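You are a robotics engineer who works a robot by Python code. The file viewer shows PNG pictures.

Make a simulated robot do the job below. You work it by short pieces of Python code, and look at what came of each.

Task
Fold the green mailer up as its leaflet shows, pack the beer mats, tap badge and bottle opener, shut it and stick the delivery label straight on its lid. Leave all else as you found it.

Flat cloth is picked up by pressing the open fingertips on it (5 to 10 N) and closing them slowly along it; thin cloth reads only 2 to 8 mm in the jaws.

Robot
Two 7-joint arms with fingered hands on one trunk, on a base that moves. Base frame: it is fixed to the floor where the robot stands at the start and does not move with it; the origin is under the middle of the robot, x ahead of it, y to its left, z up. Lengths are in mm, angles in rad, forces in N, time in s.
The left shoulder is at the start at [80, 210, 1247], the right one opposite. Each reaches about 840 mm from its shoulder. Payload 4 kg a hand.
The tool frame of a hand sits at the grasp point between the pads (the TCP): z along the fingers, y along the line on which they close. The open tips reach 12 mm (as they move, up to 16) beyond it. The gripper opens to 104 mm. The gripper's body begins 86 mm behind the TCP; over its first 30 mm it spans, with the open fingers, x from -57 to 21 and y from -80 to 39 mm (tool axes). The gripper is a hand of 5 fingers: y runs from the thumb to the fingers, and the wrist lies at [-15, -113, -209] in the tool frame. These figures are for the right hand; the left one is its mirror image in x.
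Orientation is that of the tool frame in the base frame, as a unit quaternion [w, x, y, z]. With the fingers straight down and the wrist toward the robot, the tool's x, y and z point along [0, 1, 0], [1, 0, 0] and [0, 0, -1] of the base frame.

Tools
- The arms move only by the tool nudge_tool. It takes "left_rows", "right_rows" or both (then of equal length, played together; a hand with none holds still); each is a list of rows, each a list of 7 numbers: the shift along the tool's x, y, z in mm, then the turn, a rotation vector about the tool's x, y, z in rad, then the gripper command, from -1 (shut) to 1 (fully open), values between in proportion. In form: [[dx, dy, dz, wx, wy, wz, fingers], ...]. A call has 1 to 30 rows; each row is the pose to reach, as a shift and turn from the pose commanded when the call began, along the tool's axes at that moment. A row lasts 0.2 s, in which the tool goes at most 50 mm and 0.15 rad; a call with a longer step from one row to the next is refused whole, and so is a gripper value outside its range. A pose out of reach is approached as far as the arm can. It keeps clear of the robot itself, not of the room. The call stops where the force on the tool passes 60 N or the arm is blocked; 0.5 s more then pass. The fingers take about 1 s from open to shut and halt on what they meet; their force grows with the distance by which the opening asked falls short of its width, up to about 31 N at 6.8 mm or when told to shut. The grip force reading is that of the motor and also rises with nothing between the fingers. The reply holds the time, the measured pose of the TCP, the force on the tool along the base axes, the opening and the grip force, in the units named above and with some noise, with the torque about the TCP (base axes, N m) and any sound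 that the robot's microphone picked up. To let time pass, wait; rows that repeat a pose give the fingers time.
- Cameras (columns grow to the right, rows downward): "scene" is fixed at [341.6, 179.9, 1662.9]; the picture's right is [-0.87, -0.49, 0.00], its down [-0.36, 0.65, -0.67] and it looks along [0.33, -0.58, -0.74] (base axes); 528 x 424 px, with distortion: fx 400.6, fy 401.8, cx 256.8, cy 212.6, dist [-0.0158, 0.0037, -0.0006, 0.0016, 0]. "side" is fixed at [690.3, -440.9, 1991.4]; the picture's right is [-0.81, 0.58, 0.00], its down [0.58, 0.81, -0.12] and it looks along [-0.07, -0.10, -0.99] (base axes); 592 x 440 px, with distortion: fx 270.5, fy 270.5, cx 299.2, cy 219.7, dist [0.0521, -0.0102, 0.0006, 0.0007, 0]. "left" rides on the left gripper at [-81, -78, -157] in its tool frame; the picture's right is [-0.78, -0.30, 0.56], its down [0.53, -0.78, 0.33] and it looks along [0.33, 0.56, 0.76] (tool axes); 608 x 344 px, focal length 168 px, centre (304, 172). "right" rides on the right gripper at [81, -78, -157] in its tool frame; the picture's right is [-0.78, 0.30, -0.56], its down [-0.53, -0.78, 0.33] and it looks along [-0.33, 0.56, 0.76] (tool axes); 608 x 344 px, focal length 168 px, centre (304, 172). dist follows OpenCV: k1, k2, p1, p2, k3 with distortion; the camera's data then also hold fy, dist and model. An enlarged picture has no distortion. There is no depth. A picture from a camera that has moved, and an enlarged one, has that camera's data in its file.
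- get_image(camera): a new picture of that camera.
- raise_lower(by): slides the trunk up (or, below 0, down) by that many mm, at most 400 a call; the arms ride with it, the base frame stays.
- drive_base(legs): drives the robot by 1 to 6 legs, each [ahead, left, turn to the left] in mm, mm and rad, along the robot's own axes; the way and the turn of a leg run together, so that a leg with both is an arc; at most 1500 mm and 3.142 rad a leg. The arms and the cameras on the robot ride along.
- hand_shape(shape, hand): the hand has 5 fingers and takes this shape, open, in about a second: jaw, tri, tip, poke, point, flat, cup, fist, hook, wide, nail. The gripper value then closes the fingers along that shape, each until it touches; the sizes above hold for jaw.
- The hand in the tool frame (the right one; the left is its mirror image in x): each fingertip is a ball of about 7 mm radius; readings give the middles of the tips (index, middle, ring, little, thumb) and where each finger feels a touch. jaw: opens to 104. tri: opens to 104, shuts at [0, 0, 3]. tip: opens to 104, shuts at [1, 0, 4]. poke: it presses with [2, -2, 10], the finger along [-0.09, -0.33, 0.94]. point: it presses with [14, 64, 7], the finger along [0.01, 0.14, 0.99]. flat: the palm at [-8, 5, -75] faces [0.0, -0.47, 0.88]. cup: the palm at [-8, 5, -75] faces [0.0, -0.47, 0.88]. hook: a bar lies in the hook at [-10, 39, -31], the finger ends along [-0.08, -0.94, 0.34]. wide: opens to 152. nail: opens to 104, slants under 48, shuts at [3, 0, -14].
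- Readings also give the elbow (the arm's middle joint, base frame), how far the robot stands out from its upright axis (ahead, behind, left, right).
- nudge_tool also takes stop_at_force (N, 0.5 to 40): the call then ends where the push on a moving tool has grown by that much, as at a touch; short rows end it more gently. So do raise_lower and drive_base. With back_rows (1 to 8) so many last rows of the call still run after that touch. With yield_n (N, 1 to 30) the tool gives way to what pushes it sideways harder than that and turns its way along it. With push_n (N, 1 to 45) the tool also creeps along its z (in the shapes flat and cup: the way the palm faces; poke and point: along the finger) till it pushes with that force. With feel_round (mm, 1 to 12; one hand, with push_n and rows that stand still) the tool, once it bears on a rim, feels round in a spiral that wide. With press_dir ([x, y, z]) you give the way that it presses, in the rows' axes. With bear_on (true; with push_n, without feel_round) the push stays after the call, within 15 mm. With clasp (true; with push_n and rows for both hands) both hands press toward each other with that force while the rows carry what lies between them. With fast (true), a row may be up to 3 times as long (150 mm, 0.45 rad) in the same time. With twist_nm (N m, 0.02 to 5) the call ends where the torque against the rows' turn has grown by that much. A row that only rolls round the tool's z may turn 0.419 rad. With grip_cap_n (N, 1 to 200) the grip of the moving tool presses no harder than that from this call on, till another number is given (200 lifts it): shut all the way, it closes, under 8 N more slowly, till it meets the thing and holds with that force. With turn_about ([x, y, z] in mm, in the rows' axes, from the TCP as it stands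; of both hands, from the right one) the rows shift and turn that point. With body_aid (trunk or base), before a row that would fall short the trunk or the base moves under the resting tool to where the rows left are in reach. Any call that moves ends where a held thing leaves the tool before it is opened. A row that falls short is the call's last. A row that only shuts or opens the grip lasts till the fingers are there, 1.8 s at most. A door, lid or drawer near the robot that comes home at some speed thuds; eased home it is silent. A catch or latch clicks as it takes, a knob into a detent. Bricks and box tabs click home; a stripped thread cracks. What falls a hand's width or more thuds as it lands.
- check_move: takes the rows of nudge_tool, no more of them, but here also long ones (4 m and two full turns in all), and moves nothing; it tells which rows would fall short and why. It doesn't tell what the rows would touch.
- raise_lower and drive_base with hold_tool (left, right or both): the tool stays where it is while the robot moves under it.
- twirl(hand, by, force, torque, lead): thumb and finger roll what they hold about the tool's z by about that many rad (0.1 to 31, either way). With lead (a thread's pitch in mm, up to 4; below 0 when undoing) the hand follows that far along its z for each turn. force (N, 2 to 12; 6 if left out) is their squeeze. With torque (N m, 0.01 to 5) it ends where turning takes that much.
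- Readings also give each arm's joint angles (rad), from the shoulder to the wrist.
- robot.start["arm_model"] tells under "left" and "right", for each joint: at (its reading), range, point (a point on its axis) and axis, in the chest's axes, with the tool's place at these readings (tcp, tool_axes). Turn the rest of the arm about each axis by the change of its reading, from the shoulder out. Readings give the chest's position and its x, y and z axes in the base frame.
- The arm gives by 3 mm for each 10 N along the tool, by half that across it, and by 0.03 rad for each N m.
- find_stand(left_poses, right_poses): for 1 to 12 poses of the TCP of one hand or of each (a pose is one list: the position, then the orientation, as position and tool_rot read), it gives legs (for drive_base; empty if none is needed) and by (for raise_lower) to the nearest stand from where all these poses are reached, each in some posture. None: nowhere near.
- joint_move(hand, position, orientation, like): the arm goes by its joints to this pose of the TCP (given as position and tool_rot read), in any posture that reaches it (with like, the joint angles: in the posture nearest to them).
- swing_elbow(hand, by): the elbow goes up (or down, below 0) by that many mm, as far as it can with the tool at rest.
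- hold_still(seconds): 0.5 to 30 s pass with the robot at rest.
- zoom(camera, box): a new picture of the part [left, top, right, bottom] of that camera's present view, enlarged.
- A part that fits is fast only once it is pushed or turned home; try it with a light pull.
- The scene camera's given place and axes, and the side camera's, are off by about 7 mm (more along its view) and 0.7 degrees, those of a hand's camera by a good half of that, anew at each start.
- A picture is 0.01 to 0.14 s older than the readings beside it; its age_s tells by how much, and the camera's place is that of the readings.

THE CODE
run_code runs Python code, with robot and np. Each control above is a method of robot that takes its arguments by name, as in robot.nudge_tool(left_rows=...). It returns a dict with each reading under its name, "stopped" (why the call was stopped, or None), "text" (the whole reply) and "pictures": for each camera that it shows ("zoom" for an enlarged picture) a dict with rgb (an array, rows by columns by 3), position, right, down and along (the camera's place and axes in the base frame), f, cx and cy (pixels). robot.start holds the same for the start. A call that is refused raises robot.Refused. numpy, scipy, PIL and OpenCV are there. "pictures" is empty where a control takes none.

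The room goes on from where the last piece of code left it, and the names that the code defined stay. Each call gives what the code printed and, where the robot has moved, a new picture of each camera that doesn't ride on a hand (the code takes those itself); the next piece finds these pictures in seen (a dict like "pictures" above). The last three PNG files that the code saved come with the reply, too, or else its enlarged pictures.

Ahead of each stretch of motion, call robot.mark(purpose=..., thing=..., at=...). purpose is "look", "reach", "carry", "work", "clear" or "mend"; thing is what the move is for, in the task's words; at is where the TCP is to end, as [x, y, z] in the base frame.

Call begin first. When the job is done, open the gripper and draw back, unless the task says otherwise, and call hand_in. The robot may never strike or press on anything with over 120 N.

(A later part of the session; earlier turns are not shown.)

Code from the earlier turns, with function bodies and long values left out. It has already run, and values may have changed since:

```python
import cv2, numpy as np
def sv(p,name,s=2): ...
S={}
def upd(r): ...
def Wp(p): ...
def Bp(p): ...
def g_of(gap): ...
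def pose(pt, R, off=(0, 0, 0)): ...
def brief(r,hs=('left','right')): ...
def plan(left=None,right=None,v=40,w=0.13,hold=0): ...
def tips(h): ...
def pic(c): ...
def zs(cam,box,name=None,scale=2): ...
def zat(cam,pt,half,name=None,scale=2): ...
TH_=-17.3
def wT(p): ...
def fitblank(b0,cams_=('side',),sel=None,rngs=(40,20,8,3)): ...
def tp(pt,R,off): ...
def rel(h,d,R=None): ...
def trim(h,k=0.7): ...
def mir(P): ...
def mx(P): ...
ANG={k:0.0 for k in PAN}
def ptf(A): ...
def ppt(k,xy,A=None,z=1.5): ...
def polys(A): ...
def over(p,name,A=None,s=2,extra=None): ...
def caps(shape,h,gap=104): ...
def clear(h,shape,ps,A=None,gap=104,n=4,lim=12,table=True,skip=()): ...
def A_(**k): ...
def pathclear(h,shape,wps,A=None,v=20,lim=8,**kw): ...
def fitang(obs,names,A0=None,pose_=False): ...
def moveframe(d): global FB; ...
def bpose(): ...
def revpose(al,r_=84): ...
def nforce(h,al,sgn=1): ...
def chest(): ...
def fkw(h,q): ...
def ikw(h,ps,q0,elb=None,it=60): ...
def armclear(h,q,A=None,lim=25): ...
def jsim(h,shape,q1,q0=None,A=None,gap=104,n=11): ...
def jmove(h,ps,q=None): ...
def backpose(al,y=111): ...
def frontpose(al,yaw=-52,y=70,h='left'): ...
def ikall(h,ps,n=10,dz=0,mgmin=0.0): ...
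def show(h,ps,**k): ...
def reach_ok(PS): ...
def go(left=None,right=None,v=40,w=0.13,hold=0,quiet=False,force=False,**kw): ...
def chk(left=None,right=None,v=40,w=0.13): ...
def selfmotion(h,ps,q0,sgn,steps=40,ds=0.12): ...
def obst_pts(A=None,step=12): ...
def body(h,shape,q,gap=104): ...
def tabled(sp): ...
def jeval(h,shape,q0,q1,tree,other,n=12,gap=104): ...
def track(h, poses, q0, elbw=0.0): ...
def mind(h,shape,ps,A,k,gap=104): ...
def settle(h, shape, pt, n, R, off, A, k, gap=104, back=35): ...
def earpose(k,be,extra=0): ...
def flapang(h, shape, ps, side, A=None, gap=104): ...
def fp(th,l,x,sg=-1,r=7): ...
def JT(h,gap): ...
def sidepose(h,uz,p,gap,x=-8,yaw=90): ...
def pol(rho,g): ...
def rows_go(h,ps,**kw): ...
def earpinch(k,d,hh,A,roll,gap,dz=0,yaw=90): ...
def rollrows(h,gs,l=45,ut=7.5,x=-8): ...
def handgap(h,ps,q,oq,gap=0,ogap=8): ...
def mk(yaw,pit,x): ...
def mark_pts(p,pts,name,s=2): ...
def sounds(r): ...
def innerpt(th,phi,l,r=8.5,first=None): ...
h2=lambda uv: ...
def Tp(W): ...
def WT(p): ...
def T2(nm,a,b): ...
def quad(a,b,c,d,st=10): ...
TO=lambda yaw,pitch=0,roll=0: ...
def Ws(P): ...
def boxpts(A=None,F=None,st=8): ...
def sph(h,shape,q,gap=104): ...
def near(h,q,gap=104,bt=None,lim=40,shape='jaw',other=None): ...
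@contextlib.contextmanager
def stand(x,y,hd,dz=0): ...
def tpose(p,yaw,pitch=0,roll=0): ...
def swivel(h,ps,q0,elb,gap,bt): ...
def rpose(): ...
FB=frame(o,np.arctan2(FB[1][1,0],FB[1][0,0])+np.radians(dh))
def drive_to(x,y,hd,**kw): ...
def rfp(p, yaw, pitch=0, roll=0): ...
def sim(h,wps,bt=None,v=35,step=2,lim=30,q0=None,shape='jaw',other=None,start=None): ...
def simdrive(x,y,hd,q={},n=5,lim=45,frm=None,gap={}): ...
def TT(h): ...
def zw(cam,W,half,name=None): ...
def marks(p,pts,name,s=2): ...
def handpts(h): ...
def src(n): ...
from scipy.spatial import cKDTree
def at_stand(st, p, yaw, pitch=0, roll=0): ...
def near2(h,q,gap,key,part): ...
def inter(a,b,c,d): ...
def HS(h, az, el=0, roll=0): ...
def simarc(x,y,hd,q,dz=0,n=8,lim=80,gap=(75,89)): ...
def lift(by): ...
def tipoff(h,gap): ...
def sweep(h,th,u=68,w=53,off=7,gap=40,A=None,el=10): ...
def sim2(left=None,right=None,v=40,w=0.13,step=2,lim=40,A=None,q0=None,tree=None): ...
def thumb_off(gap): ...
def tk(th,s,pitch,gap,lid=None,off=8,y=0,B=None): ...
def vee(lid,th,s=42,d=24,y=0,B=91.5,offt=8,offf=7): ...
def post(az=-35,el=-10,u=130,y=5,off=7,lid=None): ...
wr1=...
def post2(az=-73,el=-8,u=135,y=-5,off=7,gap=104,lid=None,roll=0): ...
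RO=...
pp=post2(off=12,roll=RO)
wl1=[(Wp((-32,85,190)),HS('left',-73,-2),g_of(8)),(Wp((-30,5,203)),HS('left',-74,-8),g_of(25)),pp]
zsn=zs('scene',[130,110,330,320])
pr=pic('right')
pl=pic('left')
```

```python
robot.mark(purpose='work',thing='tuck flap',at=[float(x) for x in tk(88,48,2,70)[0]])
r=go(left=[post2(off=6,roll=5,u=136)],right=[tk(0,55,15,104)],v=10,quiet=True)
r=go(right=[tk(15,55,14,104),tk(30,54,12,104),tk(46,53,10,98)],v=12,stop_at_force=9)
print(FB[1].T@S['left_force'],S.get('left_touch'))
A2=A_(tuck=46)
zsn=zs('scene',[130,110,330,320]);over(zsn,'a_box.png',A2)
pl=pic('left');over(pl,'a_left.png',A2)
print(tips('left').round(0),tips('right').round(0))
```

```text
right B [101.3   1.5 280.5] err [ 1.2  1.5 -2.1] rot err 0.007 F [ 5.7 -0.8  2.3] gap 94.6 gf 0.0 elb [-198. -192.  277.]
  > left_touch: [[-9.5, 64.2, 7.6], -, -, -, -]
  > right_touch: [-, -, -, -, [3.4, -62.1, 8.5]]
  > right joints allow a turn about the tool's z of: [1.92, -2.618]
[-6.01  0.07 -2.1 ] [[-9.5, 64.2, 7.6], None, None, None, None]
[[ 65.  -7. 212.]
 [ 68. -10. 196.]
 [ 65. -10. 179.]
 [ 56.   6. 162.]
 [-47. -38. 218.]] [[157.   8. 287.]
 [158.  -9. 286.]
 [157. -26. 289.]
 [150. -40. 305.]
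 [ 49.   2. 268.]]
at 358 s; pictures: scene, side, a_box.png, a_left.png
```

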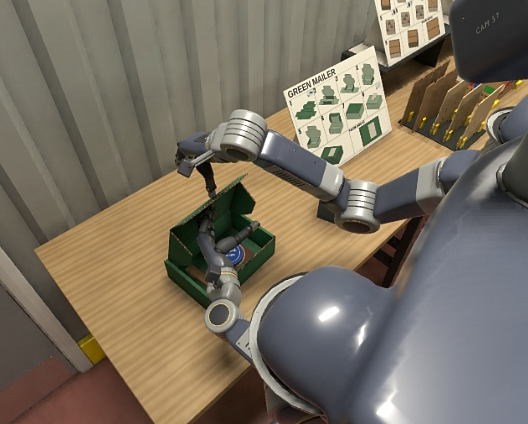

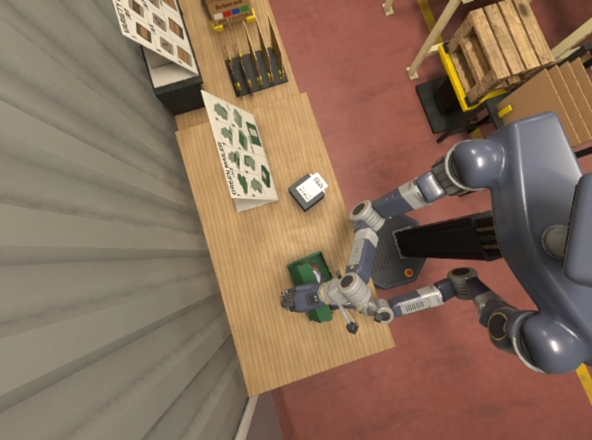

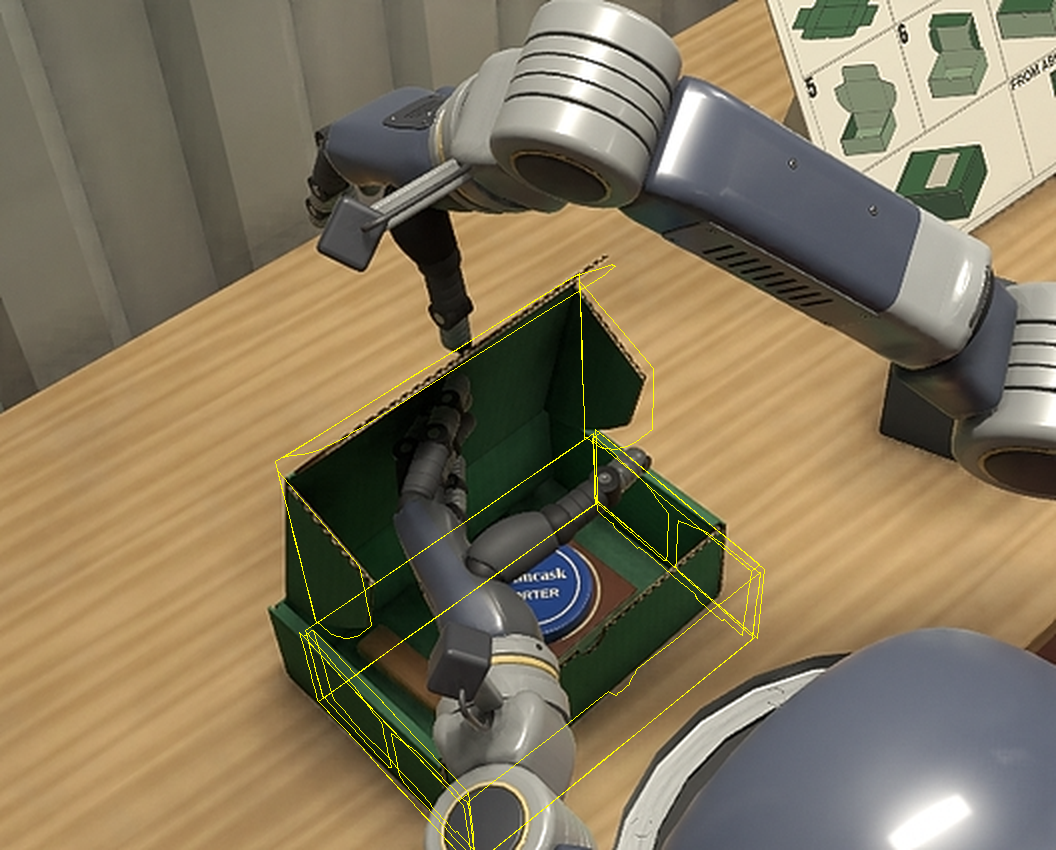

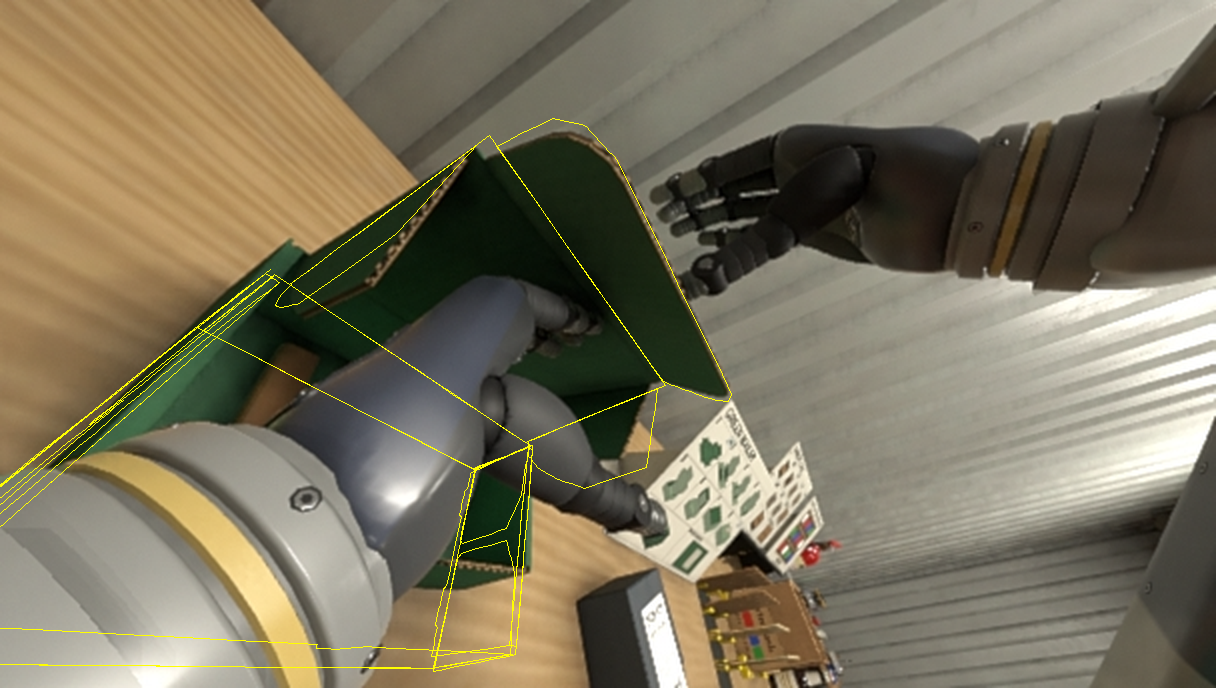

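```python
z4=zat('side',(40,0,120),75);sv(z4,'a_side.png',2);sv(zsn,'a_box.png',2);sv(pl,'a_left.png',2)
obs=[(zsn,'oL',(77.8,194),(270,608)),(zsn,'base',(77.5,119.5),(287,672)),(zsn,'oR',(-77.8,-194),(726,524)),(zsn,'base',(-77.5,-119.5),(719,596)),(zsn,'wR',(272,-173),(645,376)),(zsn,'wR',(218,-173),(630,424)),(zsn,'wL',(272,173),(373,583)),(zsn,'lid',(302,107.5),(285,477)),(pl,'lid',(302,107.5),(473,148)),(pl,'lid',(302,-107.5),(665,383)),(pl,'wL',(272,173),(371,287)),(pl,'tuck',(370.5,-82),(729,393)),(zsn,'tuck',(364,-96),(607,257))]
A1,d=fitang(obs,['lid','tuck'],A_(B=91.5,lid=15,tuck=25),True)
```

```text
{'lid': np.float64(12.3), 'tuck': np.float64(26.9)} [34.3 -2.7  3.3] res mm [ 0.8 -1.2  1.9  2.3 -0.5  0.1  1.3 -2.  -0.9  0.2 -1.1 -0.4 -1.6  0.6  1.4 -0.3  2.8 -0.3 -4.2  1.2 -0.8 -6.7  0.5 -2.7  2.1  0.9]
at 361 s; pictures: a_side.png, a_box.png, a_left.png
```

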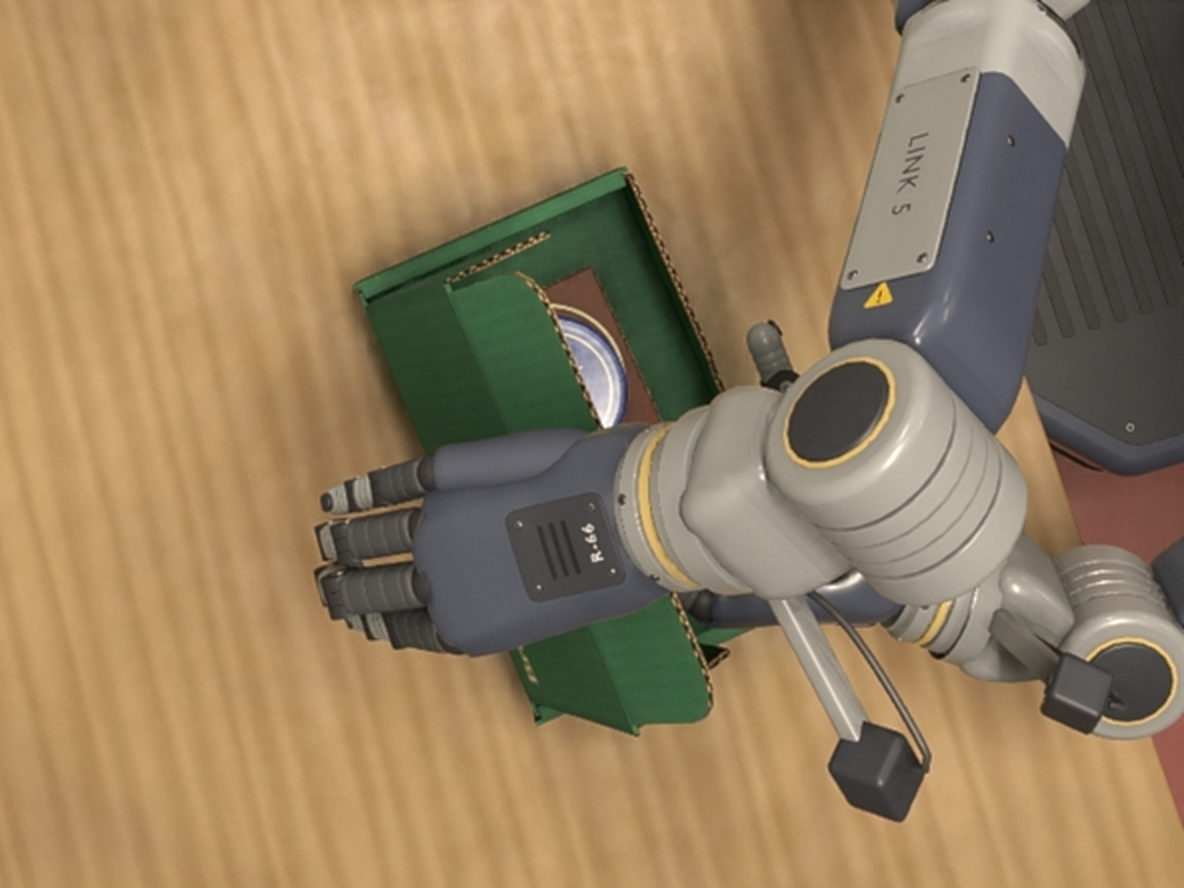

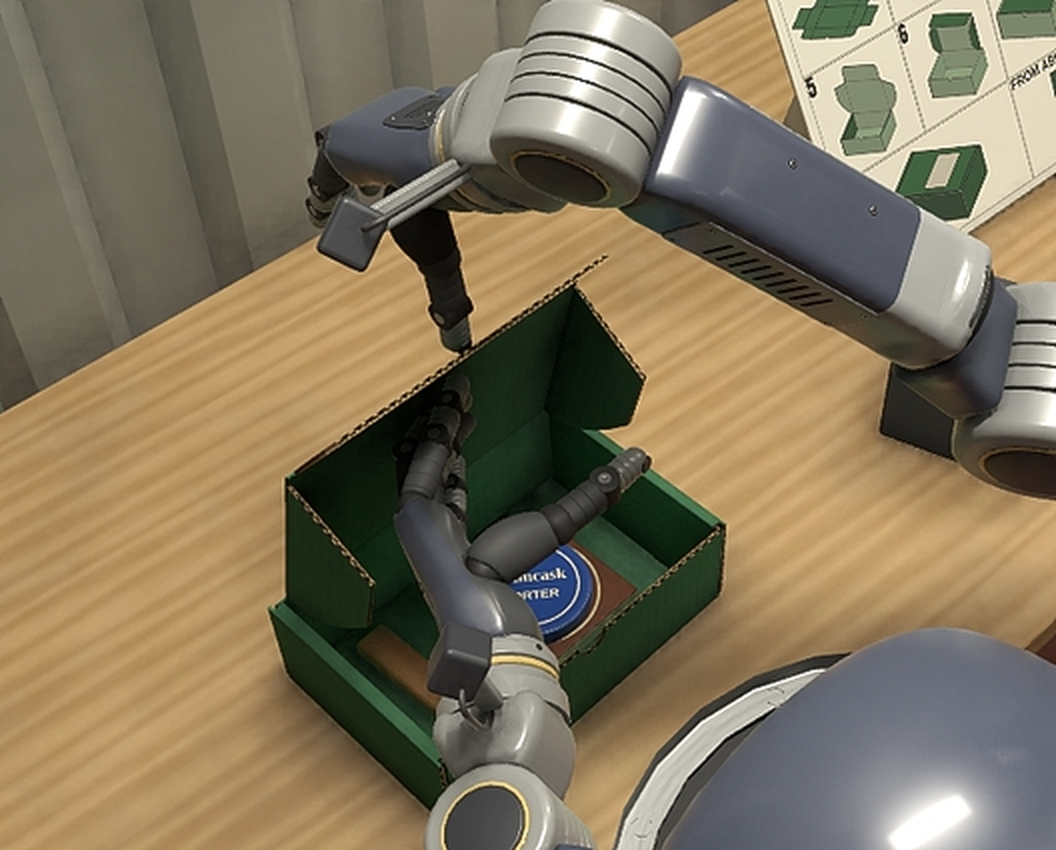

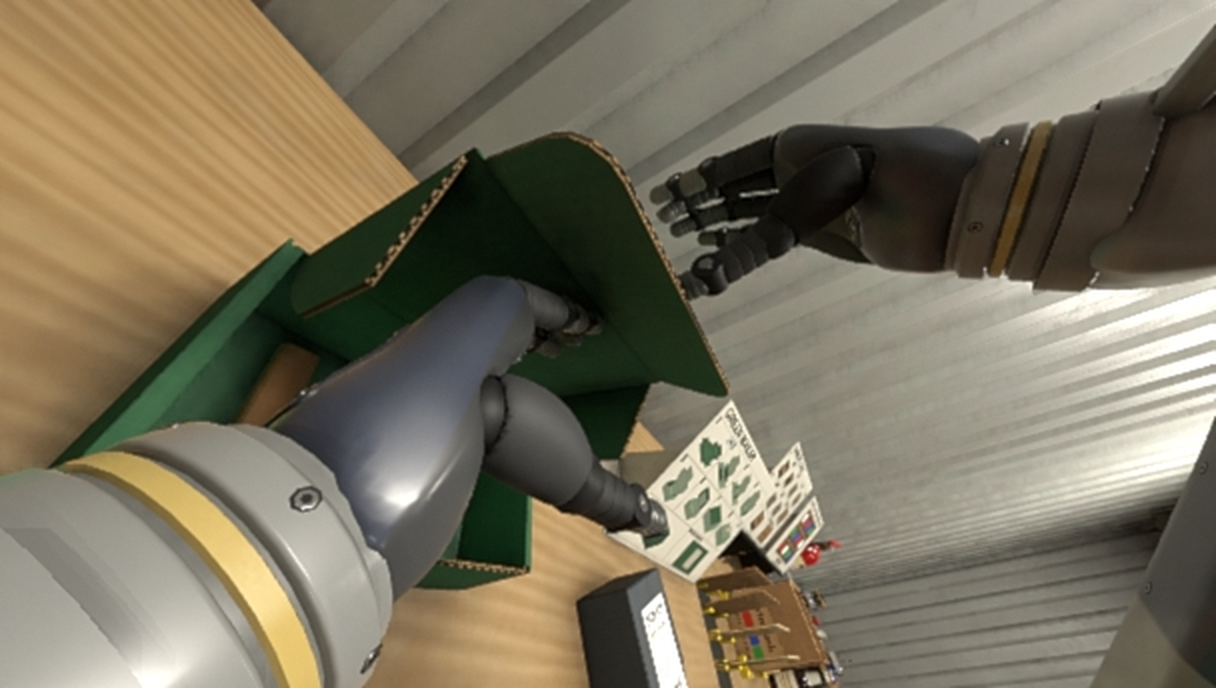

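```python
z4=zat('side',(40,0,120),75);zsn2=zs('scene',[130,110,330,320])
obs2=[(zsn2,)+o[1:] for o in obs if o[0] is zsn]+[(z4,'oR',(77.8,-194),(355,287)),(z4,'oR',(-77.8,-194),(626,168)),(z4,'oL',(77.8,194),(536,724)),(z4,'lid',(302,-107.5),(446,285)),(z4,'lid',(302,107.5),(636,735)),(z4,'wR',(272,-173),(549,234)),(z4,'tuck',(370.5,-82),(546,293)),(z4,'tuck',(370.5,82),(711,697))]+[o for o in obs if o[0] is pl and o[1]!='wL']
A1,d=fitang(obs2,['lid','tuck','wR'],A_(B=91.5,lid=15,tuck=25),True)
moveframe(d);ANG.update(B=91.5,lid=A1['lid'],tuck=A1['tuck']);bt=cKDTree(boxpts())
over(z4,'a_side.png');over(zsn2,'a_box.png');pl=pic('left');over(pl,'a_left.png')
def inpanel(k,P,A=None): R,t=ptf(A or ANG)[k];return (np.array(P)-t)@R
r=upd(robot.hold_still(seconds=0.5));brief(r)
print('post',inpanel('lid',tips('left')[0]).round(1),'thumb',inpanel('tuck',tips('right')[4]).round(1))
```

```text
{'lid': np.float64(13.3), 'tuck': np.float64(24.9), 'wR': np.float64(89.7)} [37.3 -2.1  4. ] res mm [ -1.3  -1.3  -0.2   2.3  -3.5  -2.7  -1.7  -4.9  -1.8  -0.6  -2.8  -1.9  -1.4   1.8   1.5   1.2   0.2   0.1   7.2  -5.8  10.2  -1.5   1.1  -4.8
   1.1  -3.2  -4.   -0.    4.   -2.1   7.8   3.4  -0.5 -12.    1.4  -0.4  -5.6  -0.3  -0.3  -4.6]
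left B [-28.2 -17.1 212.9] err [-1.1 -1.5  1.4] rot err 0.005 F [-1.4 -0.6 -0.8] gap 96.7 gf 0.0 elb [-487.  165.  210.]
right B [ 63.5   0.3 279.5] err [ 0.7  2.6 -3.1] rot err 0.009 F [1.7 0.5 1.4] gap 89.2 gf 0.1 elb [-251. -171.  277.]
  > left_mean force: [-1.65, -0.02, -0.78]
  > left_touch: [[-8.0, 62.3, 7.6], -, -, -, -]
  > right_mean force: [1.83, 0.33, 1.02]
  > right_touch: [-, -, -, -, [4.0, -54.5, 11.0]]
post [295.5  -8.2  12. ] thumb [350.7   5.3 -11.9]
at 366 s; pictures: scene, side, a_side.png, a_box.png, a_left.png
```

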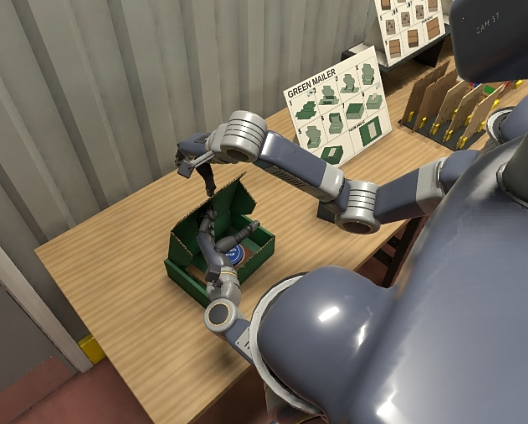

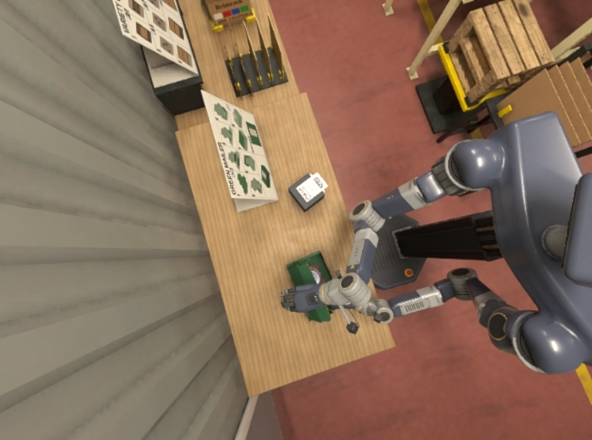

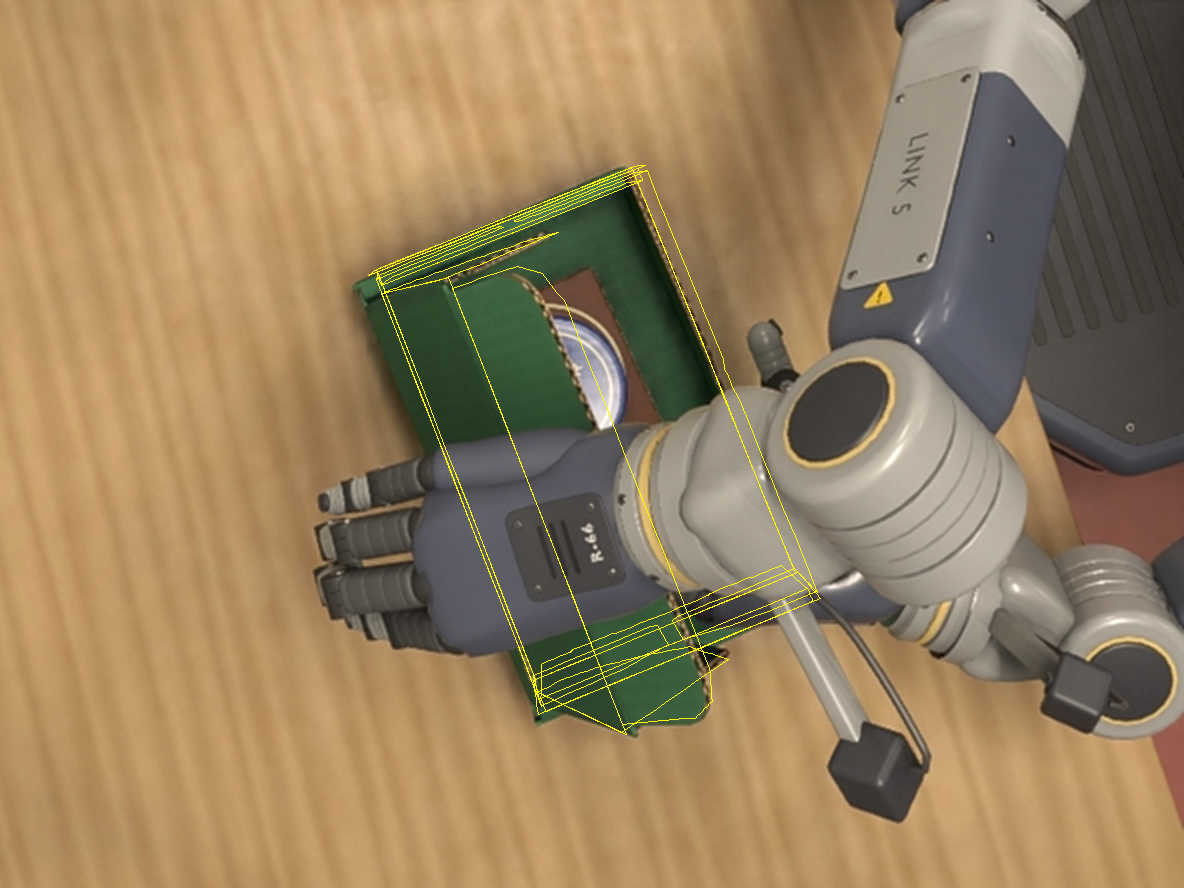

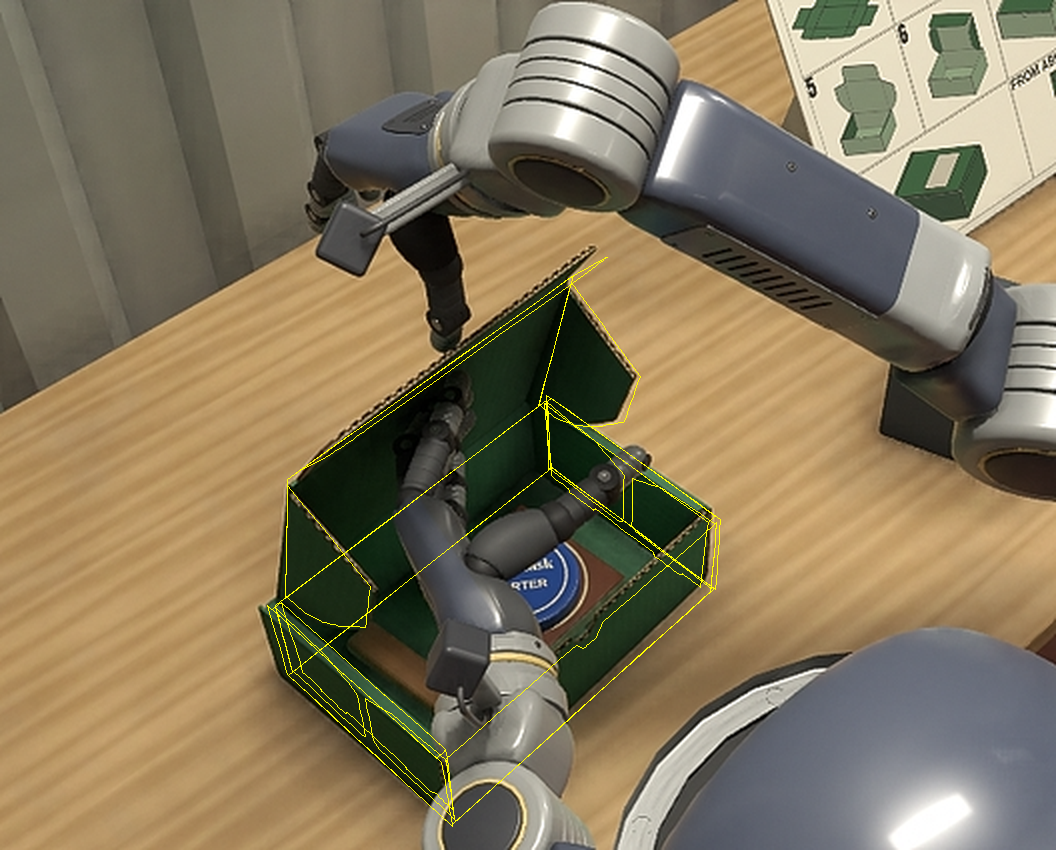

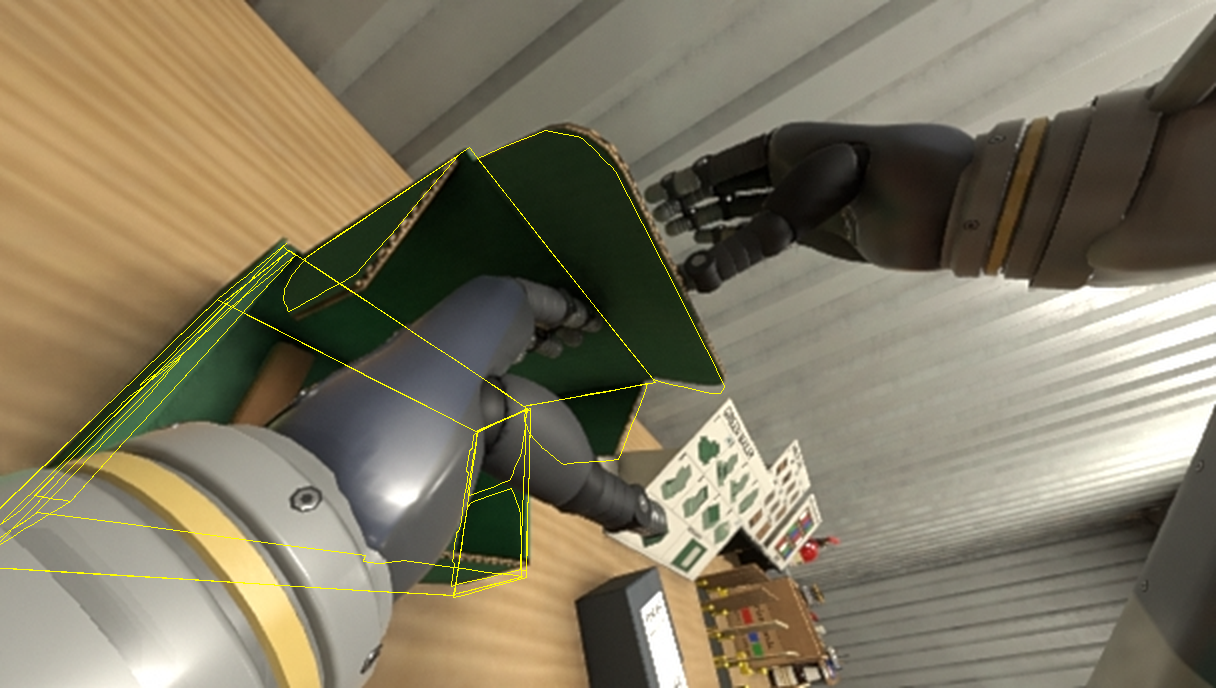

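```python
z4=zat('side',(0,0,120),75);zsn2=zs('scene',[130,110,330,320]);sv(z4,'a_side0.png',2)
pl=pic('left')
obs2=[(zsn2,'oL',(77.8,194),(260,607)),(zsn2,'oR',(-77.8,-194),(712,513)),(zsn2,'wR',(272,-173),(636,375)),(zsn2,'wR',(218,-173),(620,422)),(zsn2,'wL',(272,173),(372,588)),(zsn2,'lid',(302,107.5),(289,482)),(zsn2,'tuck',(364,-96),(594,247)),(pl,'lid',(302,107.5),(468,147)),(pl,'oL',(77.8,194),(284,239))]
A1,d=fitang(obs2,['lid','tuck','wR','wL'],ANG,True)
moveframe(d);ANG.update(B=91.5,lid=A1['lid'],tuck=A1['tuck']);bt=cKDTree(boxpts())
over(z4,'a_side.png');over(zsn2,'a_box.png')
print('post',inpanel('lid',tips('left')[0]).round(1),'thumb',inpanel('tuck',tips('right')[4]).round(1))
```

```text
{'lid': np.float64(14.8), 'tuck': np.float64(16.4), 'wR': np.float64(88.7), 'wL': np.float64(94.3)} [4.2 2.3 1.2] res mm [ 0.6  0.7 -0.1  1.1  0.2  0.1 -1.2 -1.4  0.2  0.2 -1.7  1.8 -0.4  0.3  0.2  0.6  2.8  0.4]
post [296.9 -11.   12.6] thumb [353.1   2.7  -6.1]
at 369 s; pictures: a_side0.png, a_side.png, a_box.png
```

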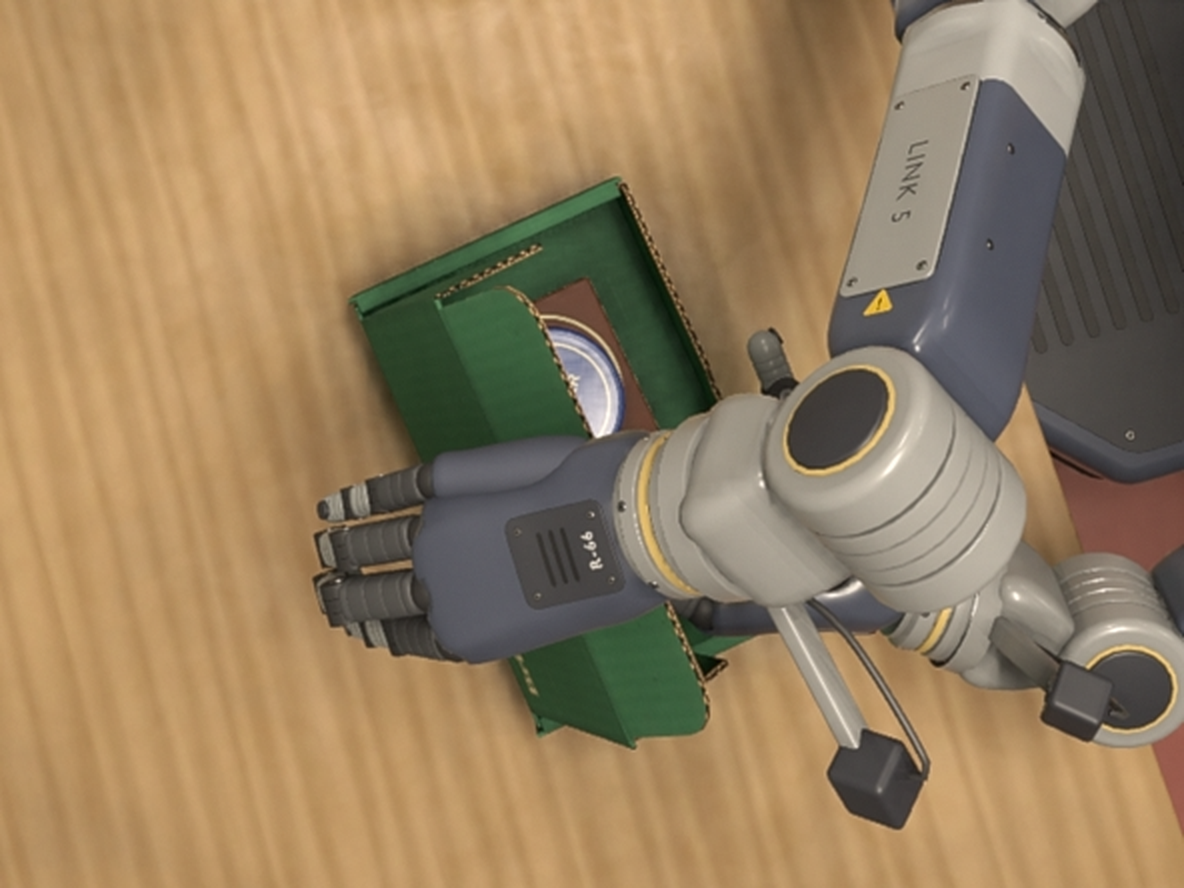

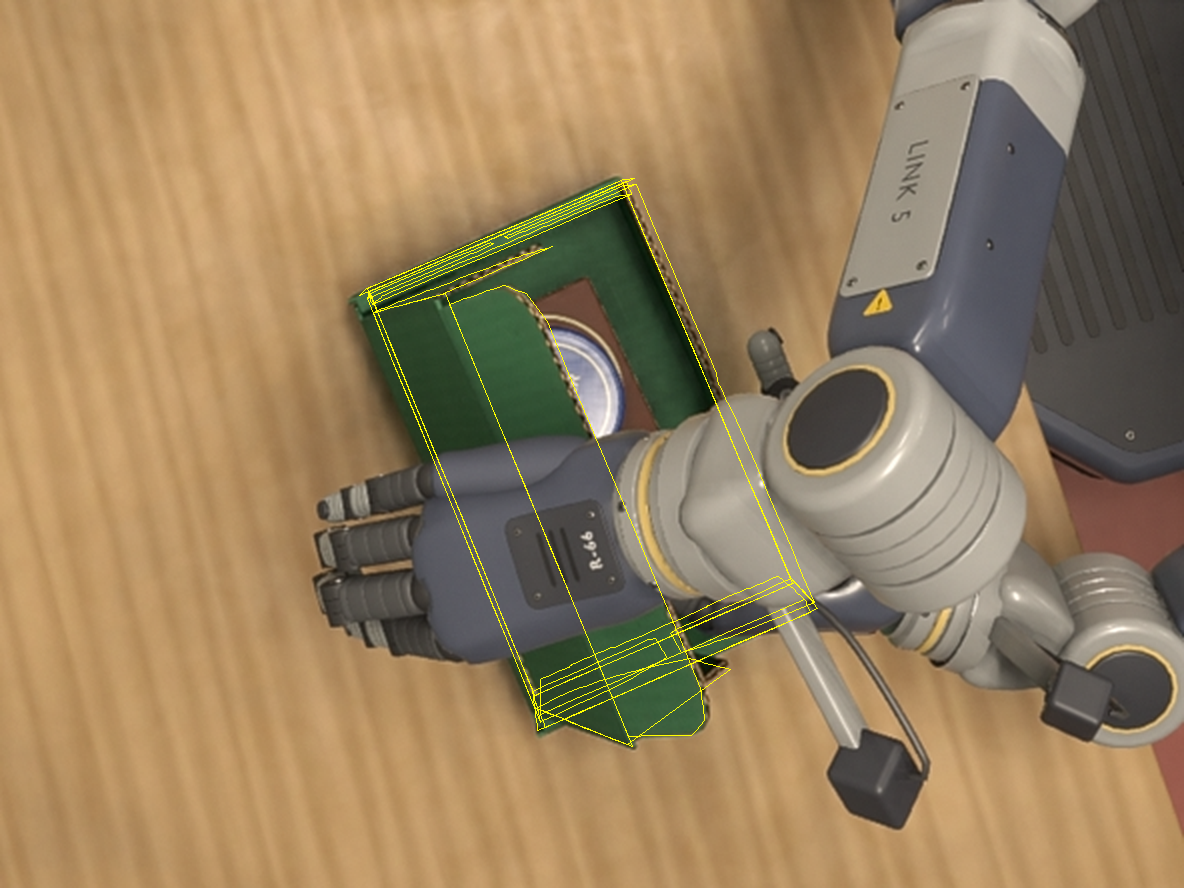

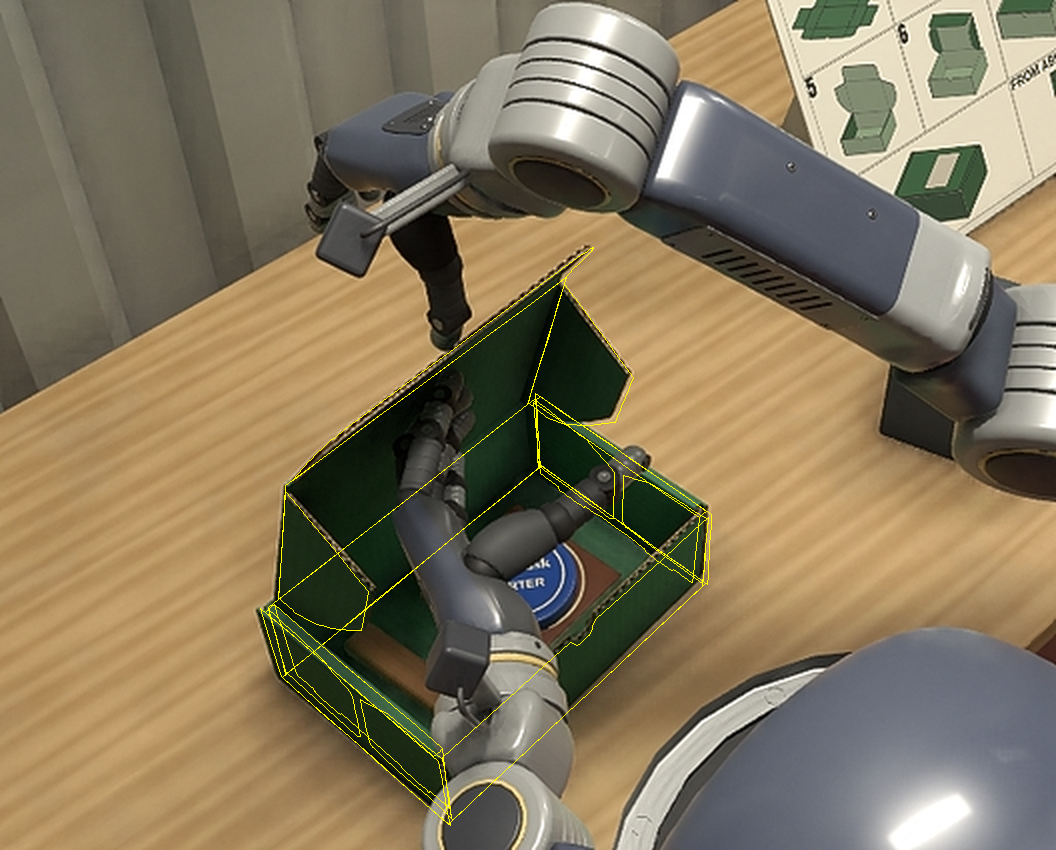

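```python
obs3=obs2+[(z4,'oR',(77.8,-194),(350,300)),(z4,'oR',(-77.8,-194),(620,179)),(z4,'oL',(77.8,194),(538,735)),(z4,'lid',(302,-107.5),(437,299)),(z4,'lid',(302,107.5),(633,747)),(z4,'wR',(272,-173),(541,245))]
A1,d=fitang(obs3,['lid','tuck','wR'],ANG,True)
moveframe(d);ANG.update(lid=A1['lid'],tuck=A1['tuck']);bt=cKDTree(boxpts())
print(Tp(FB[0]).round(1),np.degrees(np.arctan2(FB[1][1,0],FB[1][0,0]))-TH_)
print('post',inpanel('lid',tips('left')[0]).round(1),'thumb',inpanel('tuck',tips('right')[4]).round(1))
wlA=[post2(az=-75,u=142,off=8,roll=5,lid=7),post2(az=-75,u=141,off=7,roll=5,lid=-1.5)]
wrA=[tk(10,57,13,104,lid=7,off=9),tk(2,64,15,104,lid=-1.5,off=9)]
Q=sim2(wlA,wrA,v=20,step=1,A=A_(lid=-1.5,tuck=0))
print(reach_ok(plan(wlA,wrA,20,.13))[1][:80])
```

```text
{'lid': np.float64(15.1), 'tuck': np.float64(18.6), 'wR': np.float64(89.3)} [ 2.3 -0.8  1. ] res mm [-0.   1.  -2.1 -2.5 -2.4 -1.7 -4.  -3.2 -0.8  1.5 -1.3  2.  -0.7  0.5  0.2  1.   2.1 -0.1  1.2 -0.1  2.5 -0.4  0.  -1.4  0.4 -1.1  0.1 -0.4  0.6
 -0.5]
[ 247.  -346.4 -780.3] 5.775916169915398
post [297.7 -10.6  14.3] thumb [353.8   3.3  -7. ]
0 L[-26. -17. 213.] e0 m0.87 box:32(palm) | R[ 73.  -4. 288.] e0 m0.49  | 
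1 L[-17. -17. 214.] e0 m0.85 box:27(idx2) | R[ 89.  -2. 294.] e0 m0.55 box:30(th1) | 
2 L[ -9. -18. 215.] e0 m0.82 box:19(idx2) | R[106.   0. 299.] e0 m0.60 box:16(th1) | 
3 L[ -0. -18. 216.] e0 m0.80 box:10(idx2) | R[123.   0. 304.] e0 m0.65 box:1(th2) | 
4 L[  8. -18. 216.] e0 m0.79 box:2(idx2) | R[140.  -0. 309.] e0 m0.70 box:1(th2) | 
every row is in reach
left fingertips at the last pose, as now bent (base frame)
at 371 s; pictures: scene, side
```

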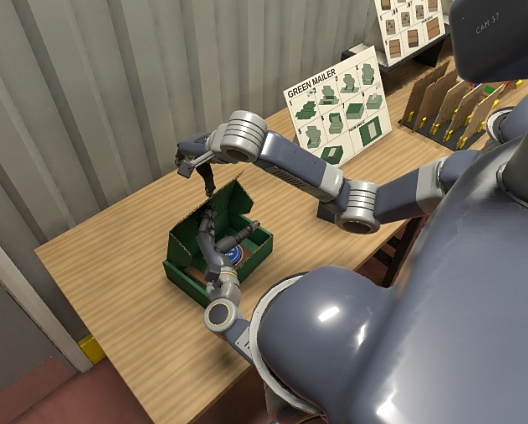

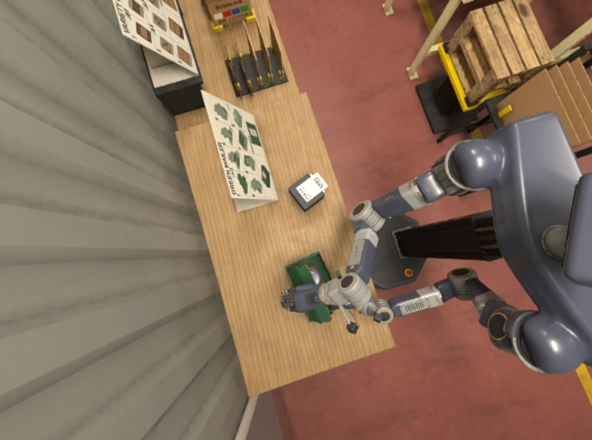

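```python
robot.mark(purpose='mend',thing='tuck flap (box slid back)',at=[float(x) for x in wrA[-1][0]])
wlA=[post2(az=-75,u=142,off=12,roll=5,lid=8),post2(az=-75,u=141,off=9,roll=5,lid=-1.5)]
wrA=[tk(10,57,13,104,lid=6,off=10),tk(3,63,15,104,lid=-1.5,off=9)]
r=go(left=wlA,right=wrA,v=16)
trim('left',0.9);trim('right',0.9)
A2=A_(lid=-1.5,tuck=4)
z4=zat('side',(0,0,120),75);zsn2=zs('scene',[130,110,330,320]);pl=pic('left')
over(z4,'a_side.png',A2);over(zsn2,'a_box.png',A2);over(pl,'a_left.png',A2)
print('post',inpanel('lid',tips('left')[0],A2).round(1),'thumb',inpanel('tuck',tips('right')[4],A2).round(1))
```

```text
left B [  5.4 -19.5 219.5] err [-0.9 -1.9  3.1] rot err 0.008 F [-0.1  0.1 -0.4] gap 96.7 gf 0.0 elb [-455.  215.  200.]
right B [141.2   3.6 304.1] err [ 2.3  3.6 -3.9] rot err 0.010 F [ 0.1 -1.   0. ] gap 103.8 gf 0.0 elb [-231. -161.  315.]
  > left joints allow a turn about the tool's z of: [0.0, 0.0]
  > right joints allow a turn about the tool's z of: [1.396, -1.745]
post [295.4  -7.7  14.5] thumb [360.9   2.5 -11.6]
at 374 s; pictures: scene, side, a_side.png, a_box.png, a_left.png
```

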